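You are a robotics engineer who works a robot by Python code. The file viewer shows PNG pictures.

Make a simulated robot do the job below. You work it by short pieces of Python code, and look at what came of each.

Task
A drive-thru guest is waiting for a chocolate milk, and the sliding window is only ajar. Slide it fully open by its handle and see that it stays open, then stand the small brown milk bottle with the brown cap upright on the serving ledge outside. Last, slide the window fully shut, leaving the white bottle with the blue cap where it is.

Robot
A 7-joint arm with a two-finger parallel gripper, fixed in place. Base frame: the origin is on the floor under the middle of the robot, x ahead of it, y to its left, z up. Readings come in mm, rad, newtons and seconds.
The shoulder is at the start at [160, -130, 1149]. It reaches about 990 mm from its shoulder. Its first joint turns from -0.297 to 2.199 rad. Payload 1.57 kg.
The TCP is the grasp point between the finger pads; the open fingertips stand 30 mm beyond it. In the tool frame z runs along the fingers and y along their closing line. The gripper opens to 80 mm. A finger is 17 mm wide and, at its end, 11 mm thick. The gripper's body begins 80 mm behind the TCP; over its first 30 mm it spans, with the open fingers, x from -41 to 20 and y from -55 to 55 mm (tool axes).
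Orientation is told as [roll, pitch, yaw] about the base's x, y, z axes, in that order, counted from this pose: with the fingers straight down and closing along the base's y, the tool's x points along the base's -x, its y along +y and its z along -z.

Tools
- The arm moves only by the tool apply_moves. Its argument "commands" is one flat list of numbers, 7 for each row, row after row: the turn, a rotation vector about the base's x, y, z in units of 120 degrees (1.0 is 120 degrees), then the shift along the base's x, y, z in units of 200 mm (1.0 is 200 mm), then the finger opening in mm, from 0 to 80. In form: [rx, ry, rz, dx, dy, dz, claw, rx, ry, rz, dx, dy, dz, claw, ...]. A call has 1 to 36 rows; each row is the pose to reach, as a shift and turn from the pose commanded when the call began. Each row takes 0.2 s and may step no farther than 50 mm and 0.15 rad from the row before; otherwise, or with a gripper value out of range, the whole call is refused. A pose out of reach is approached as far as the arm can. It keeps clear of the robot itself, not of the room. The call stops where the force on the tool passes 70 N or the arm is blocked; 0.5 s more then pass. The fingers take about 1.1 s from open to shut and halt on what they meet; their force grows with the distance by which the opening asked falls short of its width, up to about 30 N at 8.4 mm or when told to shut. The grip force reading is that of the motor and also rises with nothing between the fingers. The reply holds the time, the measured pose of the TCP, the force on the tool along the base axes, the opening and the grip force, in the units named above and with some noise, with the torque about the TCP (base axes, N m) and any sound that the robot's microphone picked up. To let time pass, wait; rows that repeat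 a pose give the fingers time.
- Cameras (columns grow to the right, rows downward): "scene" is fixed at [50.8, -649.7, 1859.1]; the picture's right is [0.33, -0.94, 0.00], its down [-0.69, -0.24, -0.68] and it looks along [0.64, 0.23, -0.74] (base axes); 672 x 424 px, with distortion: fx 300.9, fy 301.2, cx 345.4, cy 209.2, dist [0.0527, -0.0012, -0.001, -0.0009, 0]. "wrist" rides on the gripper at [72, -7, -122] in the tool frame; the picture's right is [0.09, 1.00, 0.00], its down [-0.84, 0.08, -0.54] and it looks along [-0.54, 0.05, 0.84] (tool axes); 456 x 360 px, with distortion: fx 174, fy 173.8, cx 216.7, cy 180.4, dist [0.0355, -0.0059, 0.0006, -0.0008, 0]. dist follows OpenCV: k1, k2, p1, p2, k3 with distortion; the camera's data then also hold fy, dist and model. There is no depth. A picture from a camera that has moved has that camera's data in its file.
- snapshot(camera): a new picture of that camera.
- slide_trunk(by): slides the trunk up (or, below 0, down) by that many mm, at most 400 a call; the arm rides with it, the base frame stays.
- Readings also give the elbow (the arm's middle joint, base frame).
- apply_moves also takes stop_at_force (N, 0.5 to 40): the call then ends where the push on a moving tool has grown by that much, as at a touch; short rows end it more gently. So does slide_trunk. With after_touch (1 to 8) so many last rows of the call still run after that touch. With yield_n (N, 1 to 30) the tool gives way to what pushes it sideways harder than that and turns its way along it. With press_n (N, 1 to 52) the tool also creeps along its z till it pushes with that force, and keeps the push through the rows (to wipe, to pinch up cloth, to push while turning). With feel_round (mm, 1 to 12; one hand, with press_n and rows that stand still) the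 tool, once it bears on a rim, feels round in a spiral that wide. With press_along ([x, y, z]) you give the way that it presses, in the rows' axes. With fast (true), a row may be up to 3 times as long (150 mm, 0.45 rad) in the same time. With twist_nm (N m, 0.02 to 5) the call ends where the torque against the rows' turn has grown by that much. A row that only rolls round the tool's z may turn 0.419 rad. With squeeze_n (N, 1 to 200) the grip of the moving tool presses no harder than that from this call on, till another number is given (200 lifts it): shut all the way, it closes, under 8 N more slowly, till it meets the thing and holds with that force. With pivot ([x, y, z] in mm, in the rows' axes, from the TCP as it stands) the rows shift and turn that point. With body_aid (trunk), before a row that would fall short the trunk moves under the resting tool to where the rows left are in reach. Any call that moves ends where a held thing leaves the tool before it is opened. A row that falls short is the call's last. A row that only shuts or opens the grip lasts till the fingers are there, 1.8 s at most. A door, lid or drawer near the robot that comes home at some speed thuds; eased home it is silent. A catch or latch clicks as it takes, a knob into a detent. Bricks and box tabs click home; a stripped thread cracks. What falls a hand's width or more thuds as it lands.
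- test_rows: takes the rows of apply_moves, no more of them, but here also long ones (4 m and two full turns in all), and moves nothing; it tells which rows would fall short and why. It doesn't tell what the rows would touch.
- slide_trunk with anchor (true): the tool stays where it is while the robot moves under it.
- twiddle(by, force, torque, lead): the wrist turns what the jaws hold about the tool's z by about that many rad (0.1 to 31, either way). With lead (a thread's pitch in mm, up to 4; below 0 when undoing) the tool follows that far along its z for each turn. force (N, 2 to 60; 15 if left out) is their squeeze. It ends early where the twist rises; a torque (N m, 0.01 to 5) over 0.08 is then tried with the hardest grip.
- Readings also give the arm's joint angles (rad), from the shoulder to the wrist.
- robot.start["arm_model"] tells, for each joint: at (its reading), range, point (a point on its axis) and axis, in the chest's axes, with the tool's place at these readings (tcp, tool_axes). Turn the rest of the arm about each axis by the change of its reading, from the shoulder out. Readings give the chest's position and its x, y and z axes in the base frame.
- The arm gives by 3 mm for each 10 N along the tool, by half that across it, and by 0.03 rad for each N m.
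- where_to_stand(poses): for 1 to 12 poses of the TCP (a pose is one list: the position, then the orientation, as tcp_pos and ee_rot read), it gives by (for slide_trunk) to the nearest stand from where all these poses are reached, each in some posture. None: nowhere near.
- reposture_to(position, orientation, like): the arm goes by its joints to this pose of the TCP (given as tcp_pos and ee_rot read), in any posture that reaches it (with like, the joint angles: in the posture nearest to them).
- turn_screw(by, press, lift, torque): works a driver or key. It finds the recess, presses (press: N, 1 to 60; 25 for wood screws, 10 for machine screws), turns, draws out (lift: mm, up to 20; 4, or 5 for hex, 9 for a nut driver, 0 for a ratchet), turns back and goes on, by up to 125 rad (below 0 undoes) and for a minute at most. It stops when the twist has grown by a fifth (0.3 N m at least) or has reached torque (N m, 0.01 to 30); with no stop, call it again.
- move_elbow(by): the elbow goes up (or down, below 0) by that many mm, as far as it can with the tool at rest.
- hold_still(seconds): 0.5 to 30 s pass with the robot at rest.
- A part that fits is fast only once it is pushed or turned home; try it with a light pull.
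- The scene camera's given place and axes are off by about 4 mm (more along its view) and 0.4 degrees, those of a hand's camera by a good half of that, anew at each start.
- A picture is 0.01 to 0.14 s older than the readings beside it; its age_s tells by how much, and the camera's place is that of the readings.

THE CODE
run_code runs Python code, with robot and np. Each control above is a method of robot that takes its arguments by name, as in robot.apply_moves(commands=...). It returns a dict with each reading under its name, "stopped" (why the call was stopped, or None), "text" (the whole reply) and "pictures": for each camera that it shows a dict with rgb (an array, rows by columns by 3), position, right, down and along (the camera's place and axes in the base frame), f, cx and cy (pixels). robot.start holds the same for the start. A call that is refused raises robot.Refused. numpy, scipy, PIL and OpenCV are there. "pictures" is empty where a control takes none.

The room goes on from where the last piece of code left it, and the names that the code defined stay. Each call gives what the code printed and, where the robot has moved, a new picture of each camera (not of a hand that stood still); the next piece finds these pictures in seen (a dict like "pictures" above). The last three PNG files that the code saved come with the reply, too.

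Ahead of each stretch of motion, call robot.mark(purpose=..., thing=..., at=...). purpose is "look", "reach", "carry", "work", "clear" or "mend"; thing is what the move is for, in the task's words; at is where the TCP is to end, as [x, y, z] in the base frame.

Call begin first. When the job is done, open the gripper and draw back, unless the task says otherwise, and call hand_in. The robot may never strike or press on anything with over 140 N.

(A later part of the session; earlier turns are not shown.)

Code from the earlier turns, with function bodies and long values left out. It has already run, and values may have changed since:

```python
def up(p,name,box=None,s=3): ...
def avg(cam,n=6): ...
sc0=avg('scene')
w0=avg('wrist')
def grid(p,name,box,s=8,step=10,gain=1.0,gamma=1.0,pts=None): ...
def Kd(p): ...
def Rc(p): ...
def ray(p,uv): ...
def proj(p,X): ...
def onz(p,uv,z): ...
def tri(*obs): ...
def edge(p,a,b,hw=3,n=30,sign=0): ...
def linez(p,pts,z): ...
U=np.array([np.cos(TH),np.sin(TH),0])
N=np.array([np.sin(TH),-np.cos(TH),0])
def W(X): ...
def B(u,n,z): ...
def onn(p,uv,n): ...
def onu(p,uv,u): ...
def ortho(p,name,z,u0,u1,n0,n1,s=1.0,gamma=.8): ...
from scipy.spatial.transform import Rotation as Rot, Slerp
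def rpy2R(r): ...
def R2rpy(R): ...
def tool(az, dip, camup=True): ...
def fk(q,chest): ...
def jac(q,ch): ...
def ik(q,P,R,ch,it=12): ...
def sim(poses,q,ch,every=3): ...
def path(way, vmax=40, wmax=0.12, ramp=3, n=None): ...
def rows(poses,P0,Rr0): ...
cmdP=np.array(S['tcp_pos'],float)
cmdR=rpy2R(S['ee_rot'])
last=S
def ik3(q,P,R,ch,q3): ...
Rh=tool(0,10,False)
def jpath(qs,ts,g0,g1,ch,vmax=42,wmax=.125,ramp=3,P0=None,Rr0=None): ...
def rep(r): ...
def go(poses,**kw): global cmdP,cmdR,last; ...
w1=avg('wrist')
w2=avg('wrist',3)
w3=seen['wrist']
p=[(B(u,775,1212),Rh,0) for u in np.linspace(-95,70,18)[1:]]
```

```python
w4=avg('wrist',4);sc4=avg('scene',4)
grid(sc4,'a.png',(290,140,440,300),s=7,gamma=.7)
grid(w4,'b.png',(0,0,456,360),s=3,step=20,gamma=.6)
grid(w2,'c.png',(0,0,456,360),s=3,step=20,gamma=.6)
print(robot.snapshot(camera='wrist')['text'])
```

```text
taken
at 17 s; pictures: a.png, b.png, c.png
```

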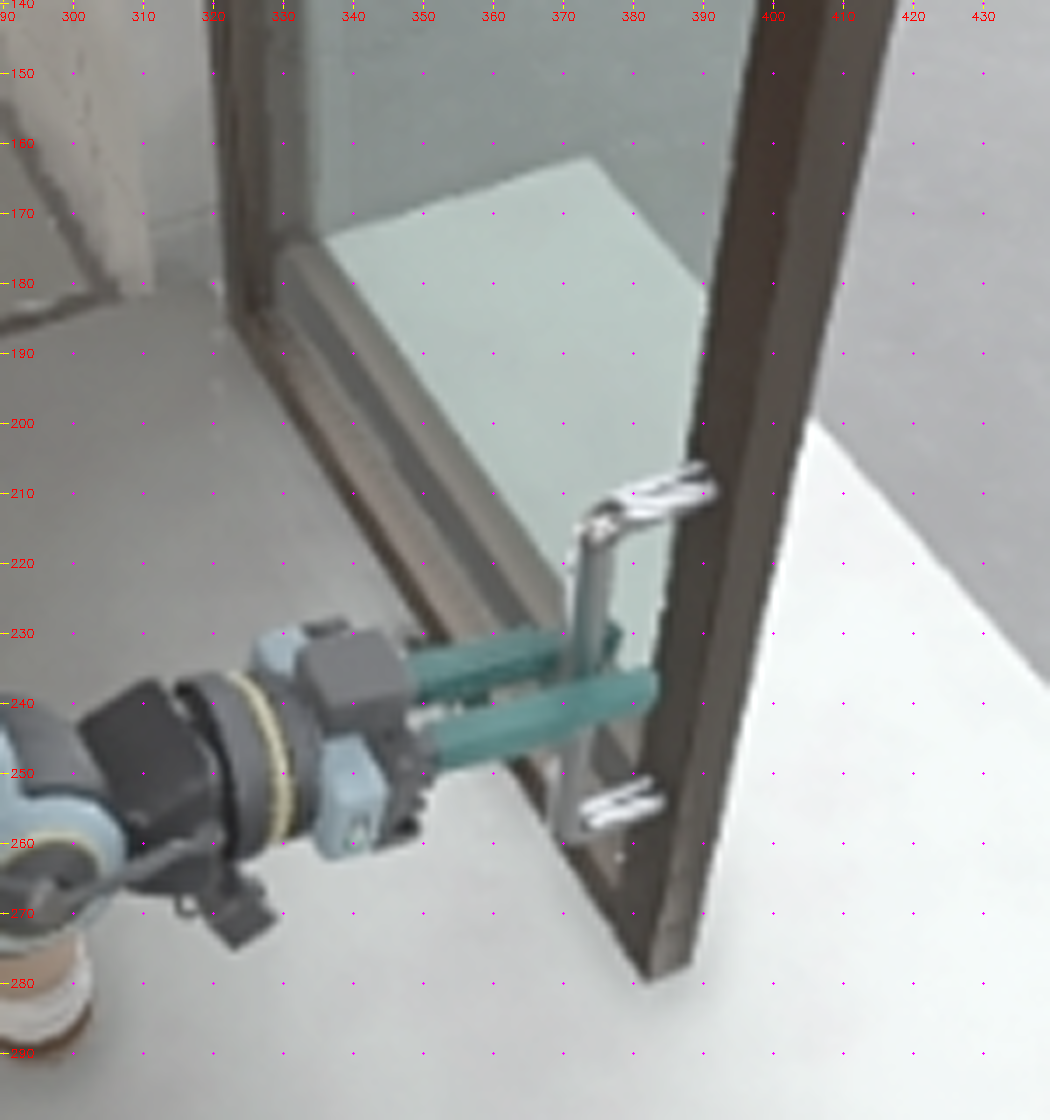

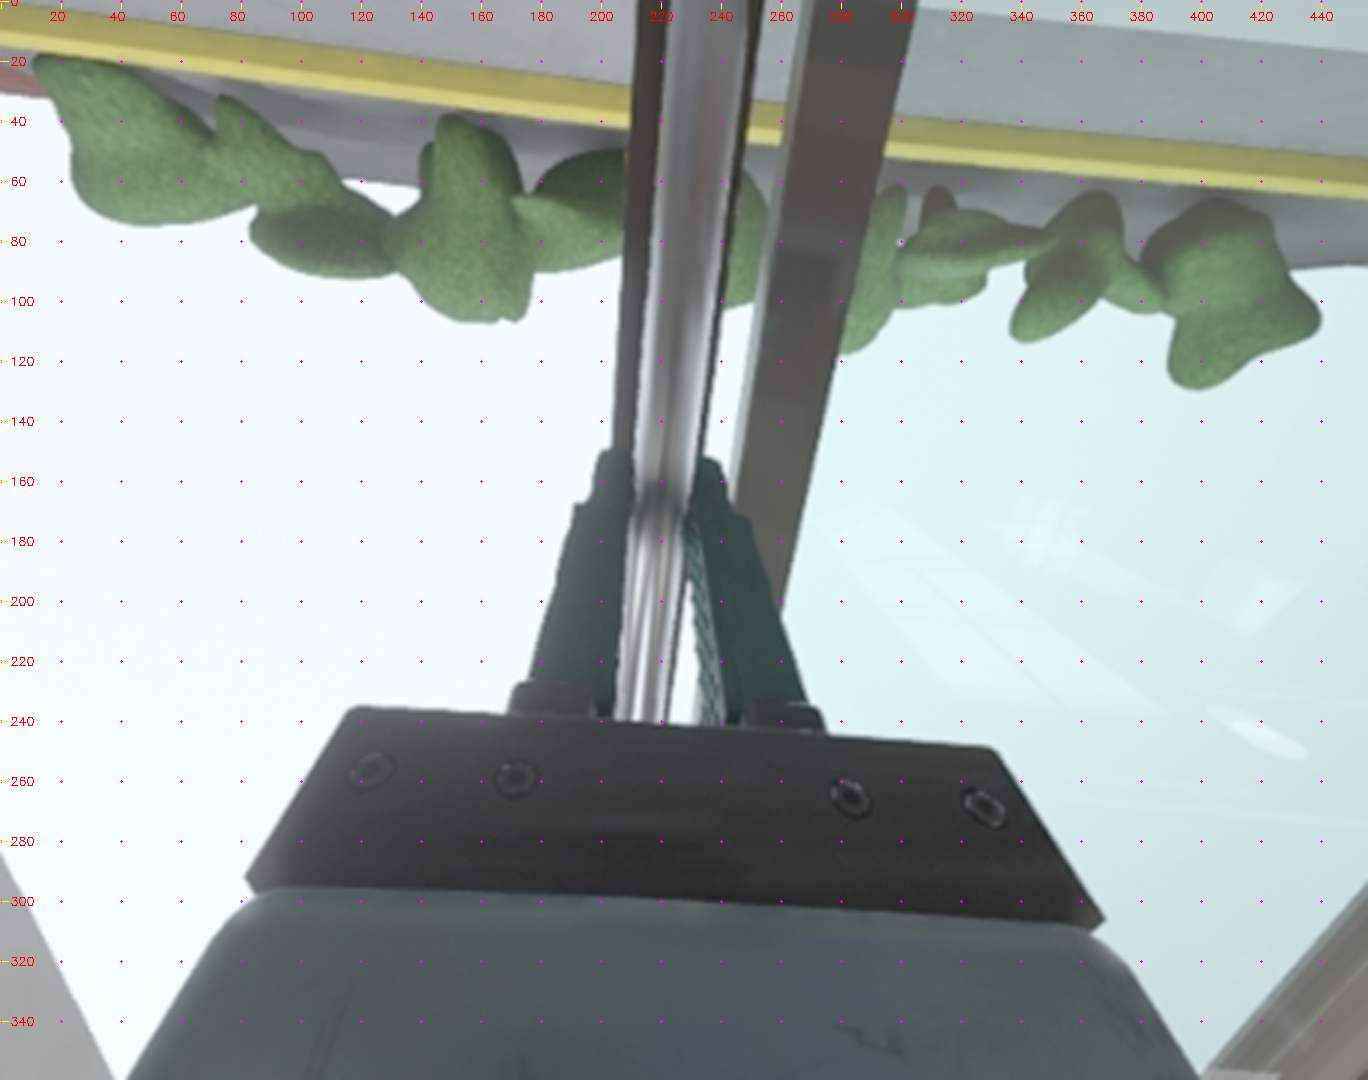

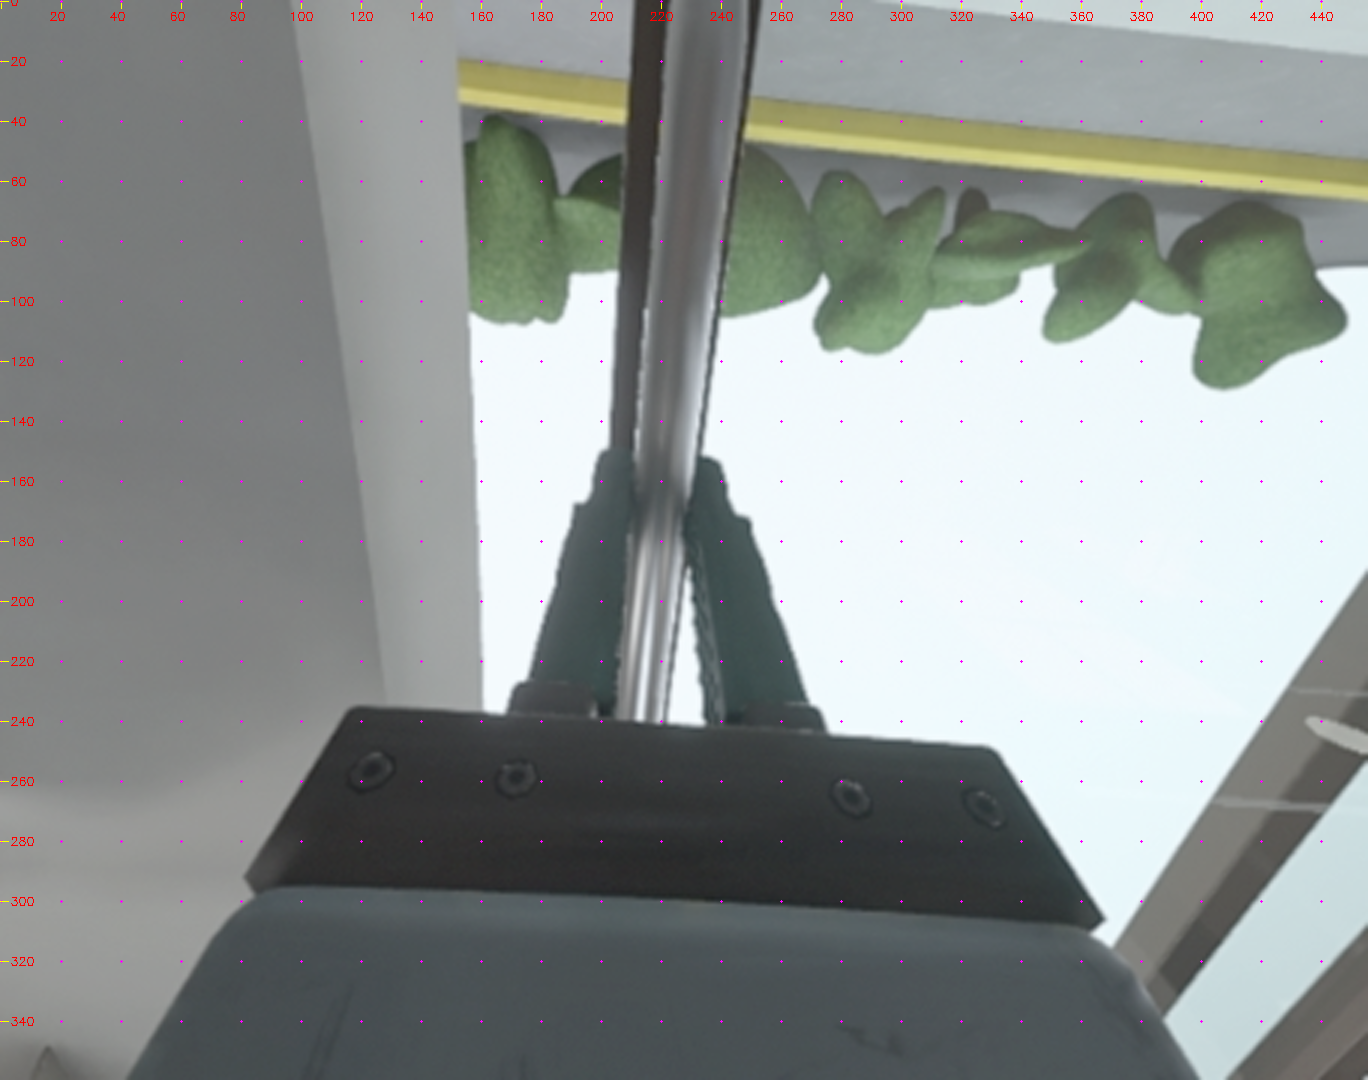

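```python
robot.mark(purpose='clear',thing='sliding window handle',at=list(B(-8,715,1220)))
r=go([(cmdP,cmdR,55)])
import time
a=avg('scene',3);wa=avg('wrist',2);time.sleep(1.0);b=avg('scene',3);wb=avg('wrist',2)
for p in (sc4,a,b):
    e=edge(p,(388,200),(397,140),hw=3);print(np.mean([W(onn(p,q,824))[0] for q in e]))
for p in (w4,wa,wb):
    e=edge(p,(206.5,100),(204,140),hw=5,sign=1);print(np.mean([W(onn(p,q,824))[0] for q in e]))
def vplane(p,pts):
    d=np.array([W(ray(p,q)[1])[:2] for q in pts]);an=np.arctan2(d[:,0],d[:,1]);return W(p['position'])[:2],an.mean(),an.std()
def vtri(*L):
    A=[];bb=[]
    for o,an,s in L:
        nn=np.array([np.cos(an),-np.sin(an)]);A.append(nn);bb.append(nn@o)
    x=np.linalg.lstsq(np.array(A),np.array(bb),rcond=None)[0];return x,np.array(A)@x-bb
i1=vplane(w1,edge(w1,(136,10),(146,150)));i2=vplane(w2,edge(w2,(98,10),(124,200)))
o1=vplane(w1,edge(w1,(166,110),(167.5,160)));o2=vplane(w2,edge(w2,(156,110),(160,230)))
o4=vplane(w4,edge(w4,(3,290),(35,355)));o3=vplane(w3,edge(w3,(3,185),(55,318),hw=5))
print(i1,i2,o1,o2,o3,o4);print('inner',vtri(i1,i2));print('outer',vtri(o1,o2),vtri(o1,o2,o3,o4))
```

```text
stopped: None
time: 18.0
tcp_pos: [544.1, -553.1, 1213.0]
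ee_rot: [-0.015, -1.398, -0.767]
contact_force: [0.0, 0.4, -0.4]
mean force: [0.08, -0.25, -0.27]
moment: [0.0, -0.01, -0.04]
grip_width: 54.7
gripper_force: 0.0
joint angles: [0.29, 0.269, -0.642, 2.36, -0.204, -0.866, 0.267]
elbow: [286.6, -190.1, 1529.6]
joints allow a turn about the tool's z of: [2.967, -4.014]
trunk travel left (down, up): [-724.0, 66.0]
chest position: [160.5, -0.9, 1147.6]
chest axes: [[1.0, 0.0, -0.0004], [0.0, 1.0, 0.0001], [0.0004, -0.0001, 1.0]]
tcp W [  -6.4  775.8 1213. ] F W [ 0.3 -0.3 -0.4] M W [-0.007  0.007 -0.04 ] z [ 0.003  0.985 -0.172] y [ 1.    -0.004 -0.003]
11.786733995146873
11.812447560752085
11.798848034991515
-23.149273420885176
-23.407774999746675
-23.414046466147795
(array([-359.635,  557.483]), np.float64(-0.3497155589918643), np.float64(0.0004095736777014229)) (array([-365.362,  643.679]), np.float64(-0.47853558970151133), np.float64(0.0004398765255565032)) (array([-359.635,  557.483]), np.float64(-0.24067200911812262), np.float64(0.0008087571752065675)) (array([-365.362,  643.679]), np.float64(-0.2883839975892242), np.float64(0.0010057457036792075)) (array([-103.52 ,  642.336]), np.float64(-0.8907995848740211), np.float64(0.0004812569302595441)) (array([-12.728, 643.326]), np.float64(-0.9995643672947983), np.float64(0.00036755882325659655))
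inner (array([-451.937,  810.571]), array([-0., -0.]))
outer (array([-454.706,  944.853]), array([-0., -0.])) (array([-448.797,  922.702]), array([ 0.46 , -0.634,  0.9  , -0.747]))
at 18 s; pictures: scene, wrist
```

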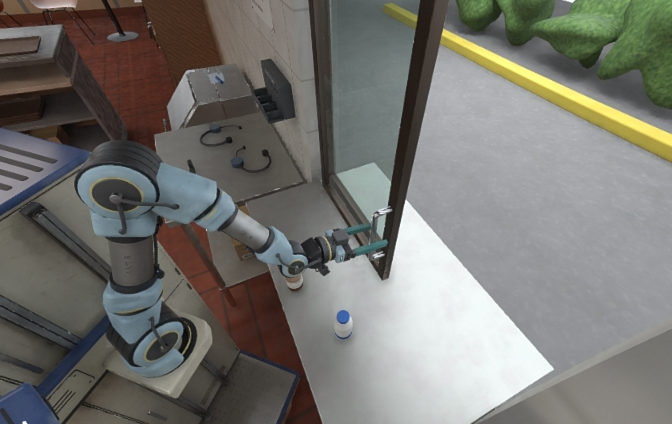

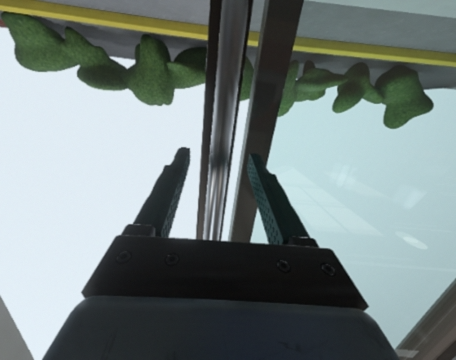

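```python
qn=np.array(last['joint angles']);ch=np.array(last['chest position'])
BT=B(88,558,1003);PL=B(-180,1010,1003)
for dip in (30,40,50,60):
    for az in (-45,-60,-75):
        R=tool(az,dip,False)
        q,e=ik3([0,.4,-.5,2.3,1,-1,-.5],BT,R,ch,-.3)
        q2,e2=ik3(q,BT-70*R[:,2]+[0,0,20],R,ch,-.3)
        print(dip,az,q.round(2),round(e,3),'pre',q2.round(2),round(e2,3))
    for az in (-15,-30):
        q,e=ik3([.7,1,-.3,1.2,0,-.2,0],PL,tool(az,dip,False),ch,-.3);print('   place',az,q.round(2),round(e,3),W(fk(q,ch)[2][3]).round(),W(fk(q,ch)[2][5]).round())
```

```text
30 -45 [-0.25  0.57 -0.3   2.55  1.6  -0.89 -0.05] 0.0 pre [-0.26  0.37 -0.09  2.54  1.88 -1.07 -0.27] 0.001
30 -60 [-0.23  0.61 -0.3   2.41  1.95 -0.93 -0.23] 0.0 pre [-0.26  0.45 -0.16  2.35  2.14 -1.14 -0.38] 0.0
30 -75 [-0.17  0.65 -0.3   2.26  2.23 -1.03 -0.36] 0.0 pre [-0.26  0.54 -0.26  2.17  2.37 -1.23 -0.47] 0.0
   place -15 [ 0.84  1.   -0.3   1.39 -0.33 -0.29  0.55] 0.0 [ -12.  563. 1336.] [-130.  822. 1116.]
   place -30 [ 0.77  1.02 -0.3   1.34  0.87 -0.24 -0.44] 0.0 [  14.  568. 1328.] [ -83.  841. 1116.]
40 -45 [-0.17  0.46 -0.3   2.55  1.62 -0.74 -0.2 ] 0.0 pre [-0.26  0.24 -0.19  2.54  1.96 -0.92 -0.48] 0.0
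40 -60 [-0.16  0.5  -0.3   2.42  1.99 -0.8  -0.36] 0.0 pre [-0.26  0.33 -0.24  2.37  2.21 -1.01 -0.54] 0.0
40 -75 [-0.12  0.55 -0.3   2.29  2.27 -0.9  -0.45] 0.0 pre [-0.24  0.43 -0.3   2.21  2.42 -1.11 -0.58] 0.0
   place -15 [ 0.86  0.99 -0.3   1.28  1.55  0.14 -1.35] 0.0 [ -17.  562. 1337.] [-135.  844. 1148.]
   place -30 [ 0.8   1.01 -0.3   1.24 -0.74  0.14  1.16] 0.0 [   5.  567. 1330.] [ -94.  861. 1148.]
50 -45 [-0.08  0.37 -0.3   2.54  1.72 -0.58 -0.41] 0.0 pre [-0.25  0.13 -0.3   2.51  2.1  -0.78 -0.75] 0.0
50 -60 [-0.08  0.42 -0.3   2.43  2.07 -0.67 -0.53] 0.0 pre [-0.22  0.23 -0.3   2.37  2.31 -0.9  -0.74] 0.0
50 -75 [-0.06  0.47 -0.3   2.32  2.34 -0.78 -0.58] 0.0 pre [-0.17  0.32 -0.3   2.23  2.49 -1.02 -0.71] 0.0
   place -15 [ 0.88  1.02 -0.3   1.13  0.57  0.35 -0.37] 0.0 [ -24.  567. 1326.] [-143.  870. 1175.]
   place -30 [ 0.83  1.04 -0.3   1.09 -0.01  0.38  0.42] 0.0 [  -6.  572. 1320.] [-108.  885. 1175.]
60 -45 [ 0.02  0.31 -0.3   2.51  1.95 -0.44 -0.75] 0.0 pre [-0.11  0.06 -0.3   2.47  2.31 -0.69 -1.08] 0.0
60 -60 [ 0.01  0.35 -0.3   2.43  2.24 -0.55 -0.78] 0.0 pre [-0.11  0.15 -0.3   2.36  2.45 -0.81 -0.97] 0.0
60 -75 [ 0.02  0.4  -0.3   2.34  2.46 -0.66 -0.76] 0.0 pre [-0.07  0.22 -0.3   2.25  2.59 -0.92 -0.88] 0.0
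   place -15 [ 0.9   1.09 -0.3   0.91  0.38  0.66 -0.17] 0.0 [ -36.  577. 1300.] [-151.  901. 1198.]
   place -30 [ 0.87  1.11 -0.3   0.87  0.13  0.69  0.29] 0.0 [ -23.  581. 1293.] [-124.  913. 1198.]
at 18 s; pictures: none, as the robot has not moved
```

```python
for az,dip in ((-55,40),(-55,32),(-60,50)):
    Rb=tool(az,dip,False)
    way=[(cmdP,cmdR,55),(B(-7,722,1228),tool(-3,15,False),62),(B(48,648,1200),tool(az*.52,(15+dip)/2,False),72),(BT+B(14,-10,112),Rb,80)]
    p2=path(way,vmax=35,wmax=.11)
    ext=[(BT,Rb,80),(BT+B(0,10,100),Rb,0),(B(-90,700,1135),tool(-45,dip,False),0),(B(-170,850,1100),tool(-30,dip,False),0),(PL+[0,0,30],tool(-22,dip,False),0),(PL,tool(-22,dip,False),0)]
    print(az,dip,len(p2),robot.test_rows(commands=rows(p2+ext,cmdP,cmdR))['text'])
    q=sim(p2,qn,ch,3);q=sim(path([p2[-1],ext[0]]),q,ch,10);q=sim(path(ext),q,ch,3)
```

```text
-55 40 14 every row is in reach
0 [  -8.  767. 1215.] [ 0.27  0.23 -0.65  2.38 -0.17 -0.82  0.23] e0.000 elb [  61.  324. 1533.] wr [  -4.  546. 1258.]
3 [   1.  697. 1225.] [ 0.1  -0.04 -0.64  2.5   0.31 -0.6  -0.22] e0.000 elb [  13.  233. 1552.] wr [  29.  486. 1297.]
6 [  38.  660. 1207.] [ 0.   -0.03 -0.42  2.47  1.25 -0.74 -0.76] e0.000 elb [  25.  233. 1552.] wr [ 121.  475. 1304.]
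9 [  73.  606. 1171.] [-0.11  0.05 -0.3   2.43  1.77 -0.96 -0.8 ] e0.000 elb [  57.  250. 1549.] wr [ 194.  462. 1293.]
12 [  99.  554. 1121.] [-0.17  0.15 -0.24  2.41  2.08 -1.03 -0.7 ] e0.000 elb [  96.  271. 1540.] wr [ 239.  450. 1264.]
13 [ 102.  548. 1115.] [-0.17  0.17 -0.23  2.41  2.11 -1.03 -0.68] e0.000 elb [ 101.  273. 1539.] wr [ 243.  449. 1260.]
0 [ 101.  549. 1106.] [-0.17  0.19 -0.24  2.42  2.09 -1.01 -0.66] e0.000 elb [ 108.  279. 1536.] wr [ 242.  450. 1250.]
5 [  88.  558. 1003.] [-0.15  0.49 -0.27  2.47  1.87 -0.79 -0.3 ] e0.000 elb [ 192.  346. 1487.] wr [ 229.  459. 1148.]
0 [  88.  558. 1014.] [-0.15  0.45 -0.27  2.47  1.89 -0.8  -0.35] e0.000 elb [ 182.  339. 1494.] wr [ 229.  459. 1159.]
3 [  87.  570. 1106.] [-0.13  0.2  -0.27  2.4   2.05 -0.97 -0.69] e0.000 elb [ 108.  287. 1535.] wr [ 228.  471. 1251.]
6 [  -7.  633. 1130.] [ 0.07  0.15 -0.43  2.38  1.81 -0.76 -0.86] e0.000 elb [  71.  289. 1541.] wr [ 126.  524. 1274.]
9 [ -96.  707. 1135.] [ 0.27  0.25 -0.56  2.25  1.58 -0.44 -0.95] e0.000 elb [  67.  330. 1530.] wr [  24.  584. 1279.]
12 [-157.  804. 1114.] [ 0.58  0.45 -0.48  2.01  1.05 -0.16 -0.65] e0.000 elb [  46.  412. 1495.] wr [ -61.  661. 1259.]
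15 [-175.  914. 1084.] [ 0.75  0.69 -0.35  1.66  0.91 -0.03 -0.6 ] e0.000 elb [  16.  490. 1437.] wr [ -99.  760. 1229.]
18 [-180. 1010. 1036.] [ 0.75  0.97 -0.44  1.27  0.93  0.14 -0.56] e0.000 elb [  15.  559. 1346.] wr [-115.  850. 1181.]
20 [-180. 1010. 1003.] [ 0.81  1.   -0.34  1.27  0.94  0.06 -0.61] e0.000 elb [  -0.  565. 1334.] wr [-115.  850. 1148.]
-55 32 13 every row is in reach
0 [  -8.  766. 1215.] [ 0.26  0.23 -0.65  2.38 -0.17 -0.82  0.23] e0.000 elb [  60.  323. 1533.] wr [  -4.  546. 1259.]
3 [   4.  694. 1224.] [ 0.09 -0.04 -0.62  2.51  0.38 -0.62 -0.26] e0.000 elb [  14.  234. 1552.] wr [  36.  483. 1294.]
6 [  45.  653. 1202.] [-0.05  0.   -0.41  2.49  1.28 -0.85 -0.69] e0.000 elb [  37.  242. 1551.] wr [ 139.  468. 1291.]
9 [  82.  588. 1155.] [-0.17  0.13 -0.28  2.45  1.8  -1.07 -0.64] e0.000 elb [  88.  267. 1542.] wr [ 222.  449. 1262.]
12 [ 102.  548. 1115.] [-0.22  0.24 -0.23  2.42  2.03 -1.12 -0.55] e0.000 elb [ 127.  284. 1531.] wr [ 258.  439. 1234.]
0 [ 101.  549. 1106.] [-0.22  0.26 -0.23  2.43  2.02 -1.1  -0.52] e0.000 elb [ 134.  289. 1527.] wr [ 257.  439. 1225.]
5 [  88.  558. 1003.] [-0.19  0.57 -0.25  2.46  1.84 -0.91 -0.19] e0.000 elb [ 219.  354. 1468.] wr [ 244.  449. 1122.]
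0 [  88.  558. 1014.] [-0.19  0.53 -0.26  2.46  1.85 -0.92 -0.23] e0.000 elb [ 210.  347. 1476.] wr [ 244.  449. 1133.]
3 [  87.  570. 1106.] [-0.18  0.27 -0.27  2.41  1.96 -1.06 -0.55] e0.000 elb [ 133.  297. 1526.] wr [ 243.  461. 1226.]
6 [  -7.  633. 1130.] [ 0.02  0.2  -0.43  2.42  1.65 -0.85 -0.65] e0.000 elb [  89.  301. 1535.] wr [ 140.  512. 1249.]
9 [ -96.  707. 1135.] [ 0.24  0.28 -0.56  2.31  1.26 -0.56 -0.6 ] e0.000 elb [  77.  339. 1526.] wr [  37.  571. 1254.]
12 [-157.  804. 1114.] [ 0.58  0.46 -0.44  2.08  0.66 -0.37 -0.25] e0.000 elb [  47.  417. 1493.] wr [ -50.  646. 1233.]
15 [-175.  914. 1084.] [ 0.79  0.68 -0.27  1.74  0.44 -0.26 -0.15] e0.000 elb [   8.  489. 1437.] wr [ -90.  743. 1203.]
18 [-180. 1010. 1036.] [ 0.86  0.93 -0.22  1.36  0.4  -0.15 -0.15] e0.000 elb [ -13.  551. 1357.] wr [-108.  833. 1156.]
20 [-180. 1010. 1003.] [ 0.88  0.98 -0.19  1.36  0.39 -0.2  -0.15] e0.000 elb [ -20.  561. 1339.] wr [-109.  833. 1122.]
-60 50 15 every row is in reach
0 [  -8.  766. 1215.] [ 0.26  0.23 -0.65  2.38 -0.17 -0.82  0.23] e0.000 elb [  60.  323. 1533.] wr [  -4.  546. 1258.]
3 [   0.  697. 1225.] [ 0.11 -0.04 -0.63  2.49  0.34 -0.57 -0.25] e0.000 elb [  11.  231. 1552.] wr [  29.  487. 1301.]
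6 [  34.  665. 1209.] [ 0.04 -0.05 -0.41  2.43  1.34 -0.68 -0.87] e0.000 elb [  20.  229. 1552.] wr [ 114.  485. 1318.]
9 [  65.  619. 1181.] [-0.05  0.01 -0.31  2.37  1.87 -0.88 -0.97] e0.000 elb [  44.  244. 1550.] wr [ 180.  482. 1319.]
12 [  94.  565. 1132.] [-0.1   0.1  -0.26  2.35  2.21 -0.97 -0.89] e0.000 elb [  73.  263. 1545.] wr [ 219.  478. 1297.]
14 [ 102.  548. 1115.] [-0.1   0.12 -0.25  2.35  2.3  -0.97 -0.85] e0.000 elb [  82.  269. 1543.] wr [ 227.  476. 1287.]
0 [ 101.  549. 1106.] [-0.1   0.15 -0.25  2.36  2.28 -0.94 -0.83] e0.000 elb [  88.  274. 1541.] wr [ 226.  477. 1278.]
5 [  88.  558. 1003.] [-0.09  0.42 -0.3   2.43  2.07 -0.67 -0.53] e0.000 elb [ 164.  342. 1501.] wr [ 213.  486. 1175.]
0 [  88.  558. 1014.] [-0.08  0.39 -0.3   2.43  2.1  -0.69 -0.57] e0.000 elb [ 155.  335. 1507.] wr [ 213.  486. 1186.]
3 [  87.  570. 1106.] [-0.05  0.16 -0.28  2.33  2.26 -0.91 -0.88] e0.000 elb [  90.  283. 1539.] wr [ 212.  498. 1279.]
6 [  -7.  633. 1130.] [ 0.14  0.13 -0.42  2.3   2.11 -0.69 -1.17] e0.000 elb [  59.  284. 1543.] wr [ 108.  546. 1302.]
9 [ -96.  707. 1135.] [ 0.38  0.23 -0.5   2.16  2.15 -0.4  -1.57] e0.000 elb [  52.  328. 1533.] wr [   5.  604. 1307.]
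12 [-157.  804. 1114.] [ 0.79  0.43 -0.25  1.9   2.42 -0.23 -2.09] e0.000 elb [  10.  407. 1499.] wr [ -76.  684. 1286.]
15 [-175.  914. 1084.] [ 1.04  0.68  0.05  1.53  2.5  -0.3  -2.36] e0.000 elb [ -49.  480. 1437.] wr [-111.  784. 1256.]
18 [-180. 1010. 1036.] [ 1.1   0.97  0.2   1.11  2.53 -0.43 -2.54] e0.000 elb [ -82.  545. 1343.] wr [-126.  876. 1209.]
20 [-180. 1010. 1003.] [ 1.08  1.01  0.17  1.12  2.51 -0.38 -2.5 ] e0.000 elb [ -80.  554. 1329.] wr [-126.  876. 1175.]
at 18 s; pictures: scene, wrist
```

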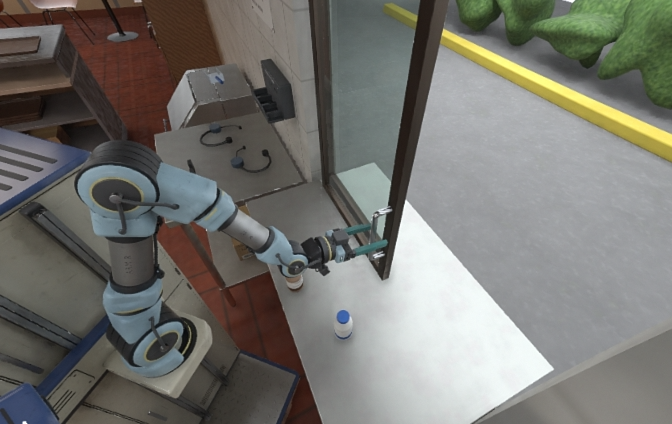

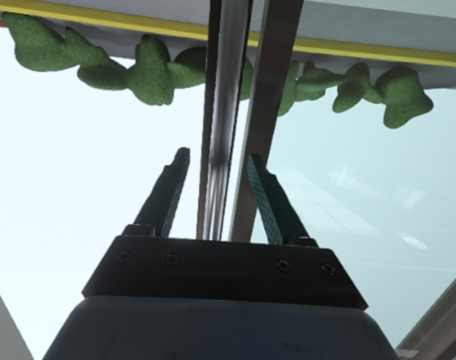

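```python
az,dip=-55,33
Rb=tool(az,dip,False)
way=[(cmdP,cmdR,55),(B(-7,724,1226),tool(-2,14,False),62),(B(48,650,1195),tool(az*.52,(14+dip)/2,False),72),(BT+B(14,-10,105),Rb,80)]
p2=path(way,vmax=35,wmax=.11)
t=robot.test_rows(commands=rows(p2+[(BT,Rb,80)],cmdP,cmdR))['text'];print(t)
if t.startswith('every'):
    robot.mark(purpose='reach',thing='small brown milk bottle with the brown cap',at=list(BT))
    r=go(p2)
    w5=avg('wrist',4);sc5=avg('scene',4)
    grid(w5,'a.png',(130,0,330,180),s=6,gamma=.7,pts=proj(w5,[B(88,558,z) for z in (950,1000,1062)]))
    P=np.array(last['tcp_pos']);R=rpy2R(last['ee_rot'])
    grid(sc5,'b.png',(230,200,340,300),s=9,gamma=.7,pts=proj(sc5,[P+R@[0,s*45.5,30] for s in (-1,1)]))
```

```text
every row is in reach
stopped: None
time: 21.2
tcp_pos: [461.0, -313.7, 1110.5]
ee_rot: [0.016, -1.005, -1.739]
contact_force: [-0.9, -0.3, 0.4]
moment: [0.02, 0.01, 0.01]
grip_width: 78.3
gripper_force: 0.1
joint angles: [-0.017, 0.234, -0.009, 2.436, 1.983, -1.14, -0.508]
elbow: [294.0, -127.1, 1535.3]
joints allow a turn about the tool's z of: [3.491, -2.443]
trunk travel left (down, up): [-724.0, 66.0]
chest position: [160.4, 0.5, 1147.9]
chest axes: [[1.0, 0.0, -0.0004], [0.0, 1.0, -0.0002], [0.0004, 0.0002, 1.0]]
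tcp W [ 104.2  547.8 1110.5] F W [-0.8 -0.4  0.4] M W [0.021 0.007 0.01 ] z [-0.679  0.502 -0.536] y [0.59  0.808 0.009]
at 21 s; pictures: scene, wrist, a.png, b.png
```

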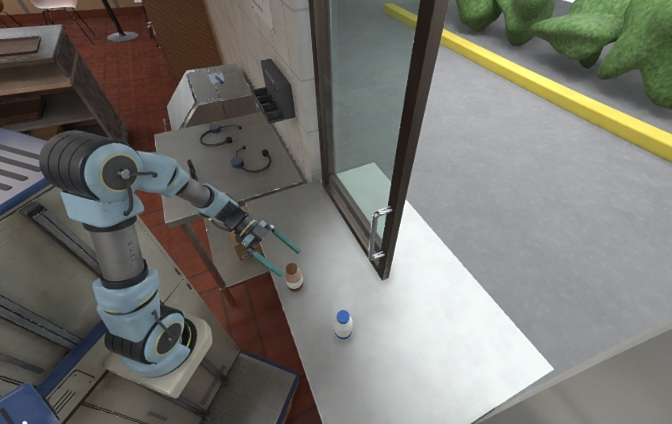

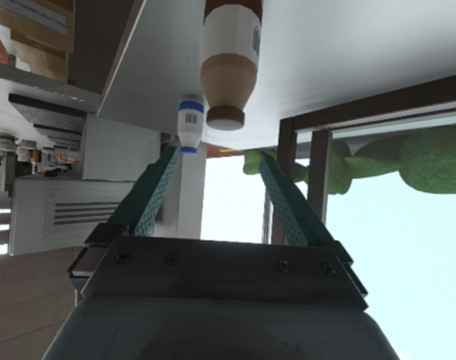

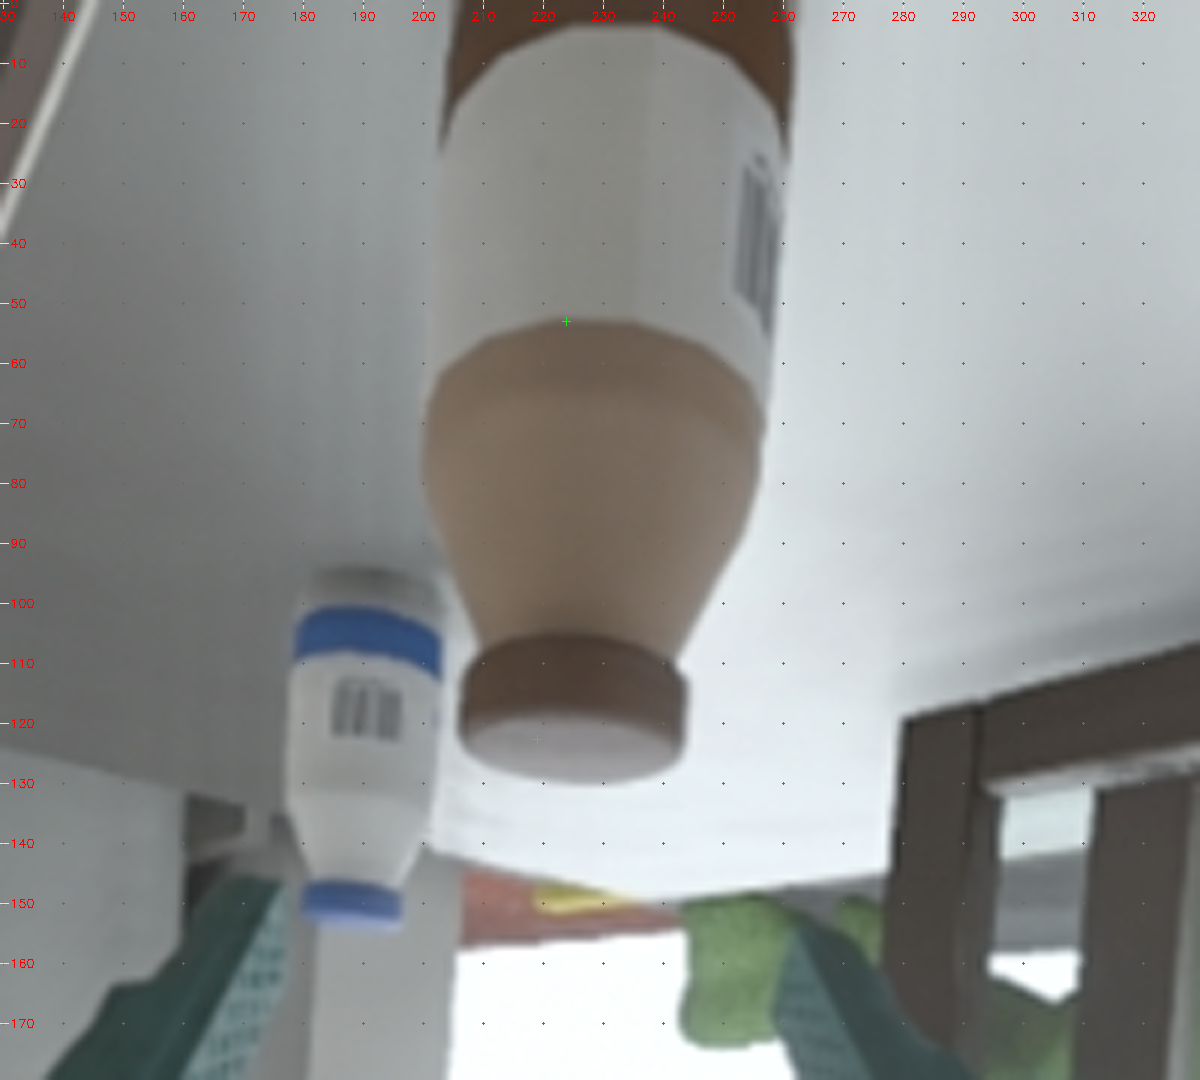

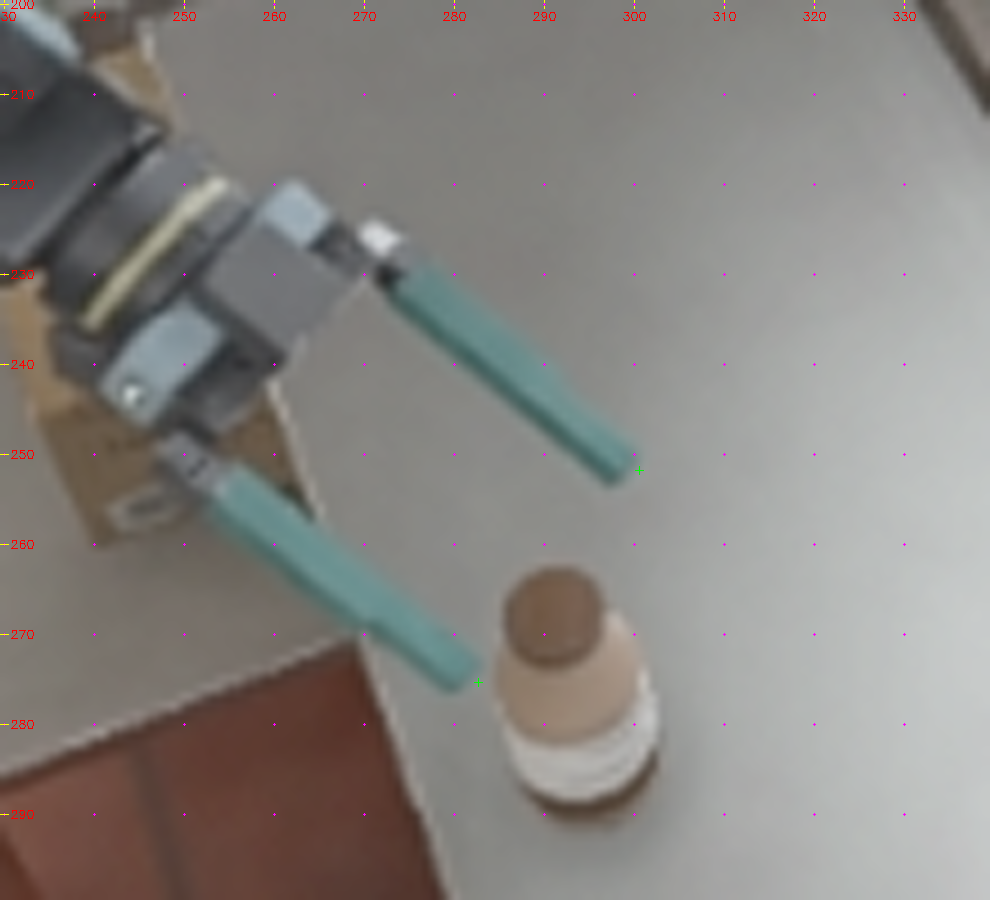

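```python
for obs in [((w5,(224.8,124)),(w0,(86,100.2))),((w5,(224.8,124)),(sc0,(291,267.6))),((w5,(224.8,124)),(sc0,(292.3,267.8))),((w5,(224.8,124)),(sc0,(292.3,267.8)),(w0,(86,100.2)))]:
    X,e=tri(*obs);print(W(X),e)
h=np.cos(np.radians(az))*N+np.sin(np.radians(az))*U
def onpl(p,uv,X,nrm):
    o,v=ray(p,uv);return o+v*((X-o)@nrm)/(v@nrm)
for a,b in [((206,121),(243.8,124)),((200,74),(256,78)),((202.8,22),(260.5,27)),((204.5,4),(262,9))]:
    A=onpl(w5,a,X,h);Bb=onpl(w5,b,X,h);print(W((A+Bb)/2),np.linalg.norm(A-Bb))
print('blue',W(tri((w5,(188,153.3)),(sc0,(344,317)))[0]))
print('ledge corner',W(tri((w5,(237.5,149.8)),(sc0,(555,370.5)))[0]))
print('sash foot',W(tri((w5,(279.7,119)),(sc0,(383.5,281)))[0]))
```

```text
[  91.879  559.067 1062.8  ] [2.1, 2.1]
[  92.272  559.426 1062.882] [1.6, 1.6]
[  89.92   562.258 1062.021] [0.9, 0.9]
[  90.325  560.954 1061.176] [2.1, 0.8, 2.5]
[  91.271  562.305 1061.364] 34.7240604300983
[  91.262  562.291 1019.712] 50.94814541935521
[ 91.282 562.32  974.853] 51.870162680459615
[ 91.45  562.561 959.457] 51.466778353836894
blue [-115.684  639.498 1062.47 ]
ledge corner [-442.461 1112.341  949.782]
sash foot [-23.67  827.197 960.486]
at 21 s; pictures: none, as the robot has not moved
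```

```python
BT=B(91,561.5,1002)
robot.mark(purpose='reach',thing='small brown milk bottle with the brown cap',at=list(BT))
p=path([(cmdP,cmdR,80),(BT+B(3,-2.5,50),Rb,80),(BT,Rb,80)],vmax=25,ramp=2)
r=go(p)
if r['stopped'] is None and np.linalg.norm(r['contact_force'])<4:
    r=go([(BT,Rb,0)],squeeze_n=20)
```

```text
stopped: None
time: 22.7
tcp_pos: [460.7, -329.9, 1003.9]
ee_rot: [0.016, -1.005, -1.739]
contact_force: [0.0, 0.9, 0.7]
moment: [0.01, 0.03, -0.02]
grip_width: 78.3
gripper_force: 0.1
joint angles: [0.003, 0.541, -0.038, 2.463, 1.777, -1.007, -0.157]
elbow: [399.1, -132.0, 1473.9]
joints allow a turn about the tool's z of: [3.142, -2.793]
trunk travel left (down, up): [-724.0, 66.0]
chest position: [160.4, 0.4, 1147.9]
chest axes: [[1.0, 0.0, -0.0005], [0.0, 1.0, -0.0001], [0.0005, 0.0001, 1.0]]
tcp W [  92.5  559.  1003.9] F W [ 0.6 -0.6  0.7] M W [ 0.028 -0.014 -0.02 ] z [-0.679  0.502 -0.536] y [0.59  0.808 0.009]
stopped: None
time: 24.2
tcp_pos: [460.8, -330.3, 1004.7]
ee_rot: [0.007, -1.008, -1.734]
contact_force: [-1.2, -0.2, 2.8]
mean force: [-0.43, -0.09, 0.92]
moment: [0.02, 0.01, 0.03]
grip_width: 50.8
gripper_force: 17.5
joint angles: [0.003, 0.541, -0.038, 2.459, 1.78, -1.009, -0.162]
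elbow: [399.1, -132.0, 1473.9]
joints allow a turn about the tool's z of: [3.142, -2.793]
trunk travel left (down, up): [-724.0, 66.0]
chest position: [160.3, 0.5, 1147.9]
chest axes: [[1.0, 0.0, -0.0004], [0.0, 1.0, -0.0001], [0.0004, 0.0001, 1.0]]
tcp W [  92.3  559.4 1004.7] F W [-1.  -0.7  2.8] M W [0.021 0.007 0.03 ] z [-0.683  0.499 -0.534] y [0.588 0.809 0.004]
at 24 s; pictures: scene, wrist
```

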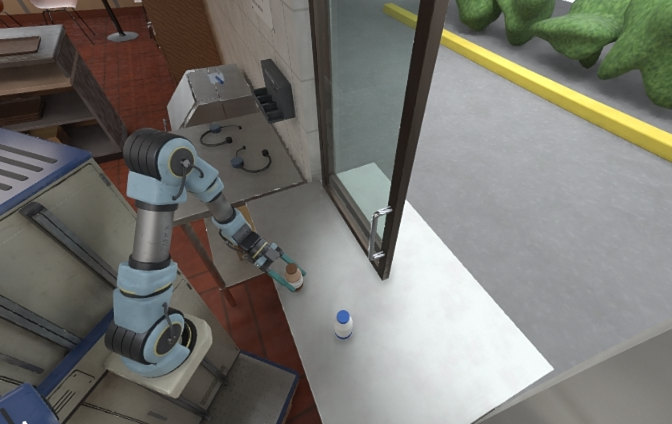

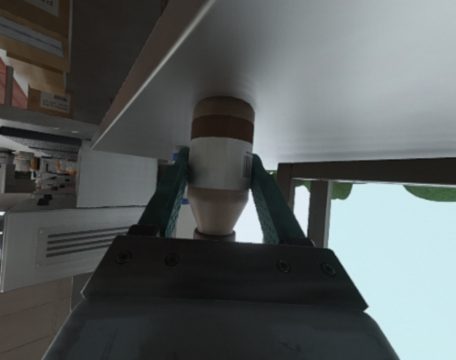

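```python
w6=seen['wrist']
Rg=rpy2R(last['ee_rot']);zg=last['tcp_pos'][2]
def Rz(a): return Rot.from_rotvec([0,0,np.radians(a-az)]).as_matrix()@Rg
PL=B(-225,1015,zg)
way=[(cmdP,cmdR,0),(B(84,568,1085),Rz(-54),0),(B(-85,685,1145),Rz(-42),0),(B(-200,830,1135),Rz(-26),0),(B(-225,985,1075),Rz(-18),0),(PL+[0,0,16],Rz(-17),0)]
p3=path(way,vmax=38,wmax=.1)
mb=mh=1e9
for P,R,g in p3:
    w=W(P);
    d=np.hypot(max(0,np.hypot(w[0]+116,w[1]-639)-52),max(0,w[2]-55-1063));mb=min(mb,d)
    c=W(P+R@[72,-7,-135]);mb=min(mb,np.hypot(max(0,np.hypot(c[0]+116,c[1]-639)-60),max(0,c[2]-30-1063)))
    for v in ([0,40,30],[0,55,-80],[0,60,-150],[0,70,-225]):
        c=W(P+R@v);mh=min(mh,np.hypot(c[0]+7,c[1]-779)-9,np.hypot(c[0]+23,c[1]-840)-15)
print(len(p3),mb,mh,W(p3[-1][1][:,2]))
t=robot.test_rows(commands=rows(p3+[(PL,Rz(-17),0)],cmdP,cmdR))['text'];print(t)
if t.startswith('every') and mb>20 and mh>30:
    robot.mark(purpose='carry',thing='small brown milk bottle to the serving ledge',at=list(PL))
    r=go(p3)
```

```text
22 26.827925853547683 66.61668628219996 [-0.231  0.814 -0.534]
every row is in reach
stopped: None
time: 29.4
tcp_pos: [560.3, -876.9, 1022.9]
ee_rot: [0.013, -1.013, -1.061]
contact_force: [0.0, -0.7, -2.2]
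moment: [0.01, 0.0, -0.01]
grip_width: 50.8
gripper_force: 17.3
joint angles: [1.134, 0.981, 0.084, 1.288, 0.0, -0.138, -0.073]
elbow: [313.6, -455.0, 1341.9]
joints allow a turn about the tool's z of: [5.585, -5.411]
trunk travel left (down, up): [-724.0, 66.0]
chest position: [160.2, -1.8, 1148.2]
chest axes: [[1.0, 0.0, -0.0005], [0.0, 1.0, 0.0007], [0.0005, -0.0007, 1.0]]
tcp W [-223.9 1016.3 1022.9] F W [-0.5  0.5 -2.2] M W [ 0.007  0.007 -0.01 ] z [-0.218  0.82  -0.529] y [0.965 0.261 0.007]
at 29 s; pictures: scene, wrist
```

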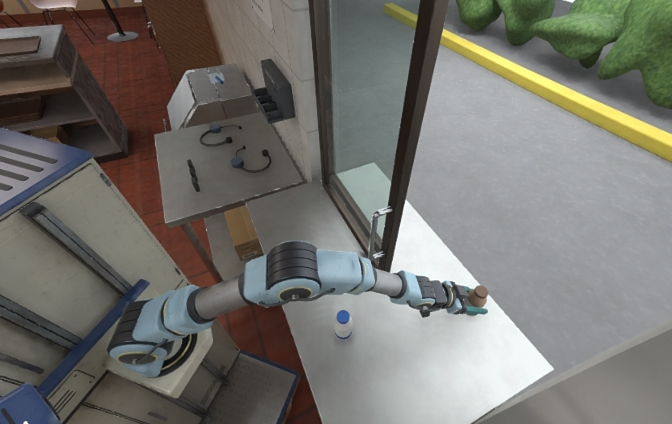

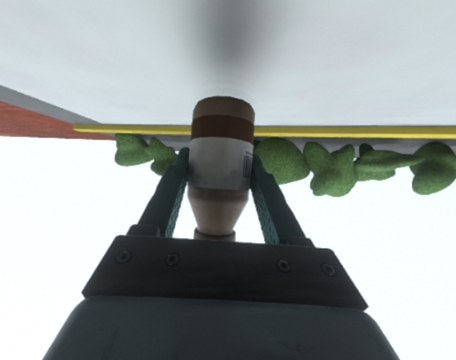

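```python
Rp=Rz(-17)
p=[(PL+[0,0,d],Rp,0) for d in (12,8,4,1.5,-.5,-2.5,-4.5,-6.5,-8.5)]
r=go(p,stop_at_force=4)
```

```text
stopped: stopped in row 8: the force on the tool changed by as much as was asked; the commanded pose now lies on the row's line, as far along as the tool got
time: 31.5
tcp_pos: [560.6, -874.6, 1005.4]
ee_rot: [0.013, -1.013, -1.061]
contact_force: [0.4, -0.1, -1.9]
moment: [0.02, 0.02, -0.01]
grip_width: 50.8
gripper_force: 17.3
joint angles: [1.136, 1.004, 0.086, 1.292, -0.002, -0.164, -0.073]
elbow: [316.7, -454.8, 1332.0]
joints allow a turn about the tool's z of: [5.585, -5.411]
trunk travel left (down, up): [-724.0, 66.0]
chest position: [160.1, -1.8, 1148.1]
chest axes: [[1.0, 0.0, -0.0005], [0.0, 1.0, 0.0007], [0.0005, -0.0007, 1.0]]
stopped in row 8: the force on the tool changed by as much as was asked; the commanded pose now lies on the row's line, as far along as the tool got
tcp W [-222.  1014.8 1005.4] F W [ 0.2  0.4 -1.9] M W [ 0.028 -0.    -0.01 ] z [-0.218  0.82  -0.529] y [0.965 0.261 0.007]
at 32 s; pictures: scene, wrist
```

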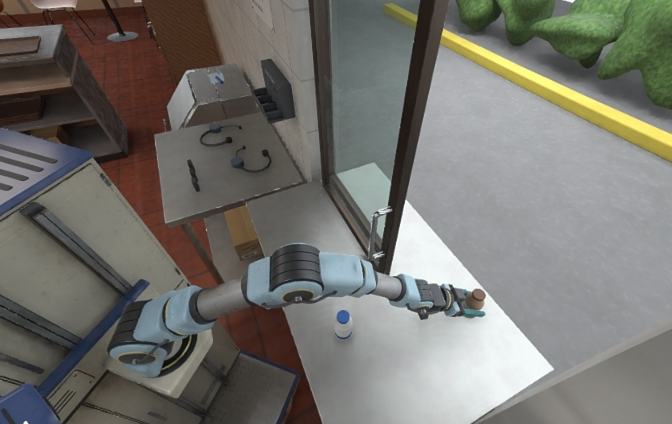

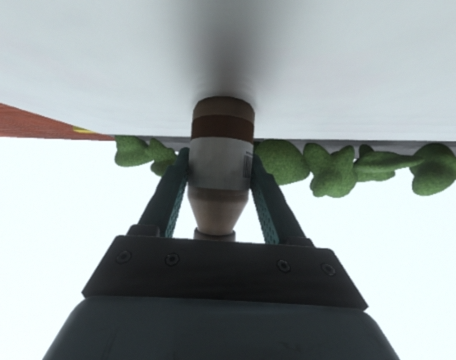

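```python
robot.mark(purpose='clear',thing='small brown milk bottle on the serving ledge',at=list(B(-203,945,1052)))
r=go([(cmdP+[0,0,-1.5],cmdR,0),(cmdP+[0,0,-1.5],cmdR,80)],squeeze_n=200)
i5=vplane(w5,edge(w5,(181.5,160),(179,225),hw=2.5));o5=vplane(w5,edge(w5,(205,162),(200,230)))
print(i5,o5);print('inner',vtri(i1,i2,i5),'outer',vtri(o1,o2,o3,o4,o5))
grid(w5,'a.png',(150,100,350,260),s=6,gamma=.7,pts=proj(w5,[B(-7.3,779,z) for z in (1103,1150,1200,1250)]+[B(-449,803,z) for z in (1000,1100,1200)]))
print('handle',W(tri((dict(sc0,position=sc0['position']+351*U),(474.7,351)),(sc4,(376.8,216.3)))[0]))
```

```text
stopped: None
time: 32.4
tcp_pos: [559.2, -875.5, 1003.5]
ee_rot: [0.029, -1.013, -1.077]
contact_force: [-0.5, -0.7, -0.3]
moment: [0.04, 0.01, -0.03]
grip_width: 79.8
gripper_force: 0.1
joint angles: [1.147, 1.007, 0.099, 1.293, -0.009, -0.168, -0.073]
elbow: [312.4, -461.5, 1332.7]
joints allow a turn about the tool's z of: [5.585, -5.411]
trunk travel left (down, up): [-724.0, 66.0]
chest position: [160.1, -1.7, 1148.2]
chest axes: [[1.0, 0.0, -0.0004], [0.0, 1.0, 0.0006], [0.0004, -0.0006, 1.0]]
tcp W [-223.7 1014.5 1003.5] F W [-0.8  0.1 -0.3] M W [ 0.035  0.021 -0.03 ] z [-0.216  0.821 -0.529] y [0.964 0.264 0.015]
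(array([213.051, 458.983]), np.float64(-1.094557712915758), np.float64(0.0007366114602378449)) (array([213.051, 458.983]), np.float64(-0.9639819962097141), np.float64(0.0009184440480800489))
inner (array([-447.256,  799.77 ]), array([ 0.697, -0.818,  0.155])) outer (array([-448.275,  920.874]), array([ 0.531, -0.653, -0.193, -2.003,  2.306]))
handle [  -6.38   782.079 1288.68 ]
at 32 s; pictures: scene, wrist, a.png
```

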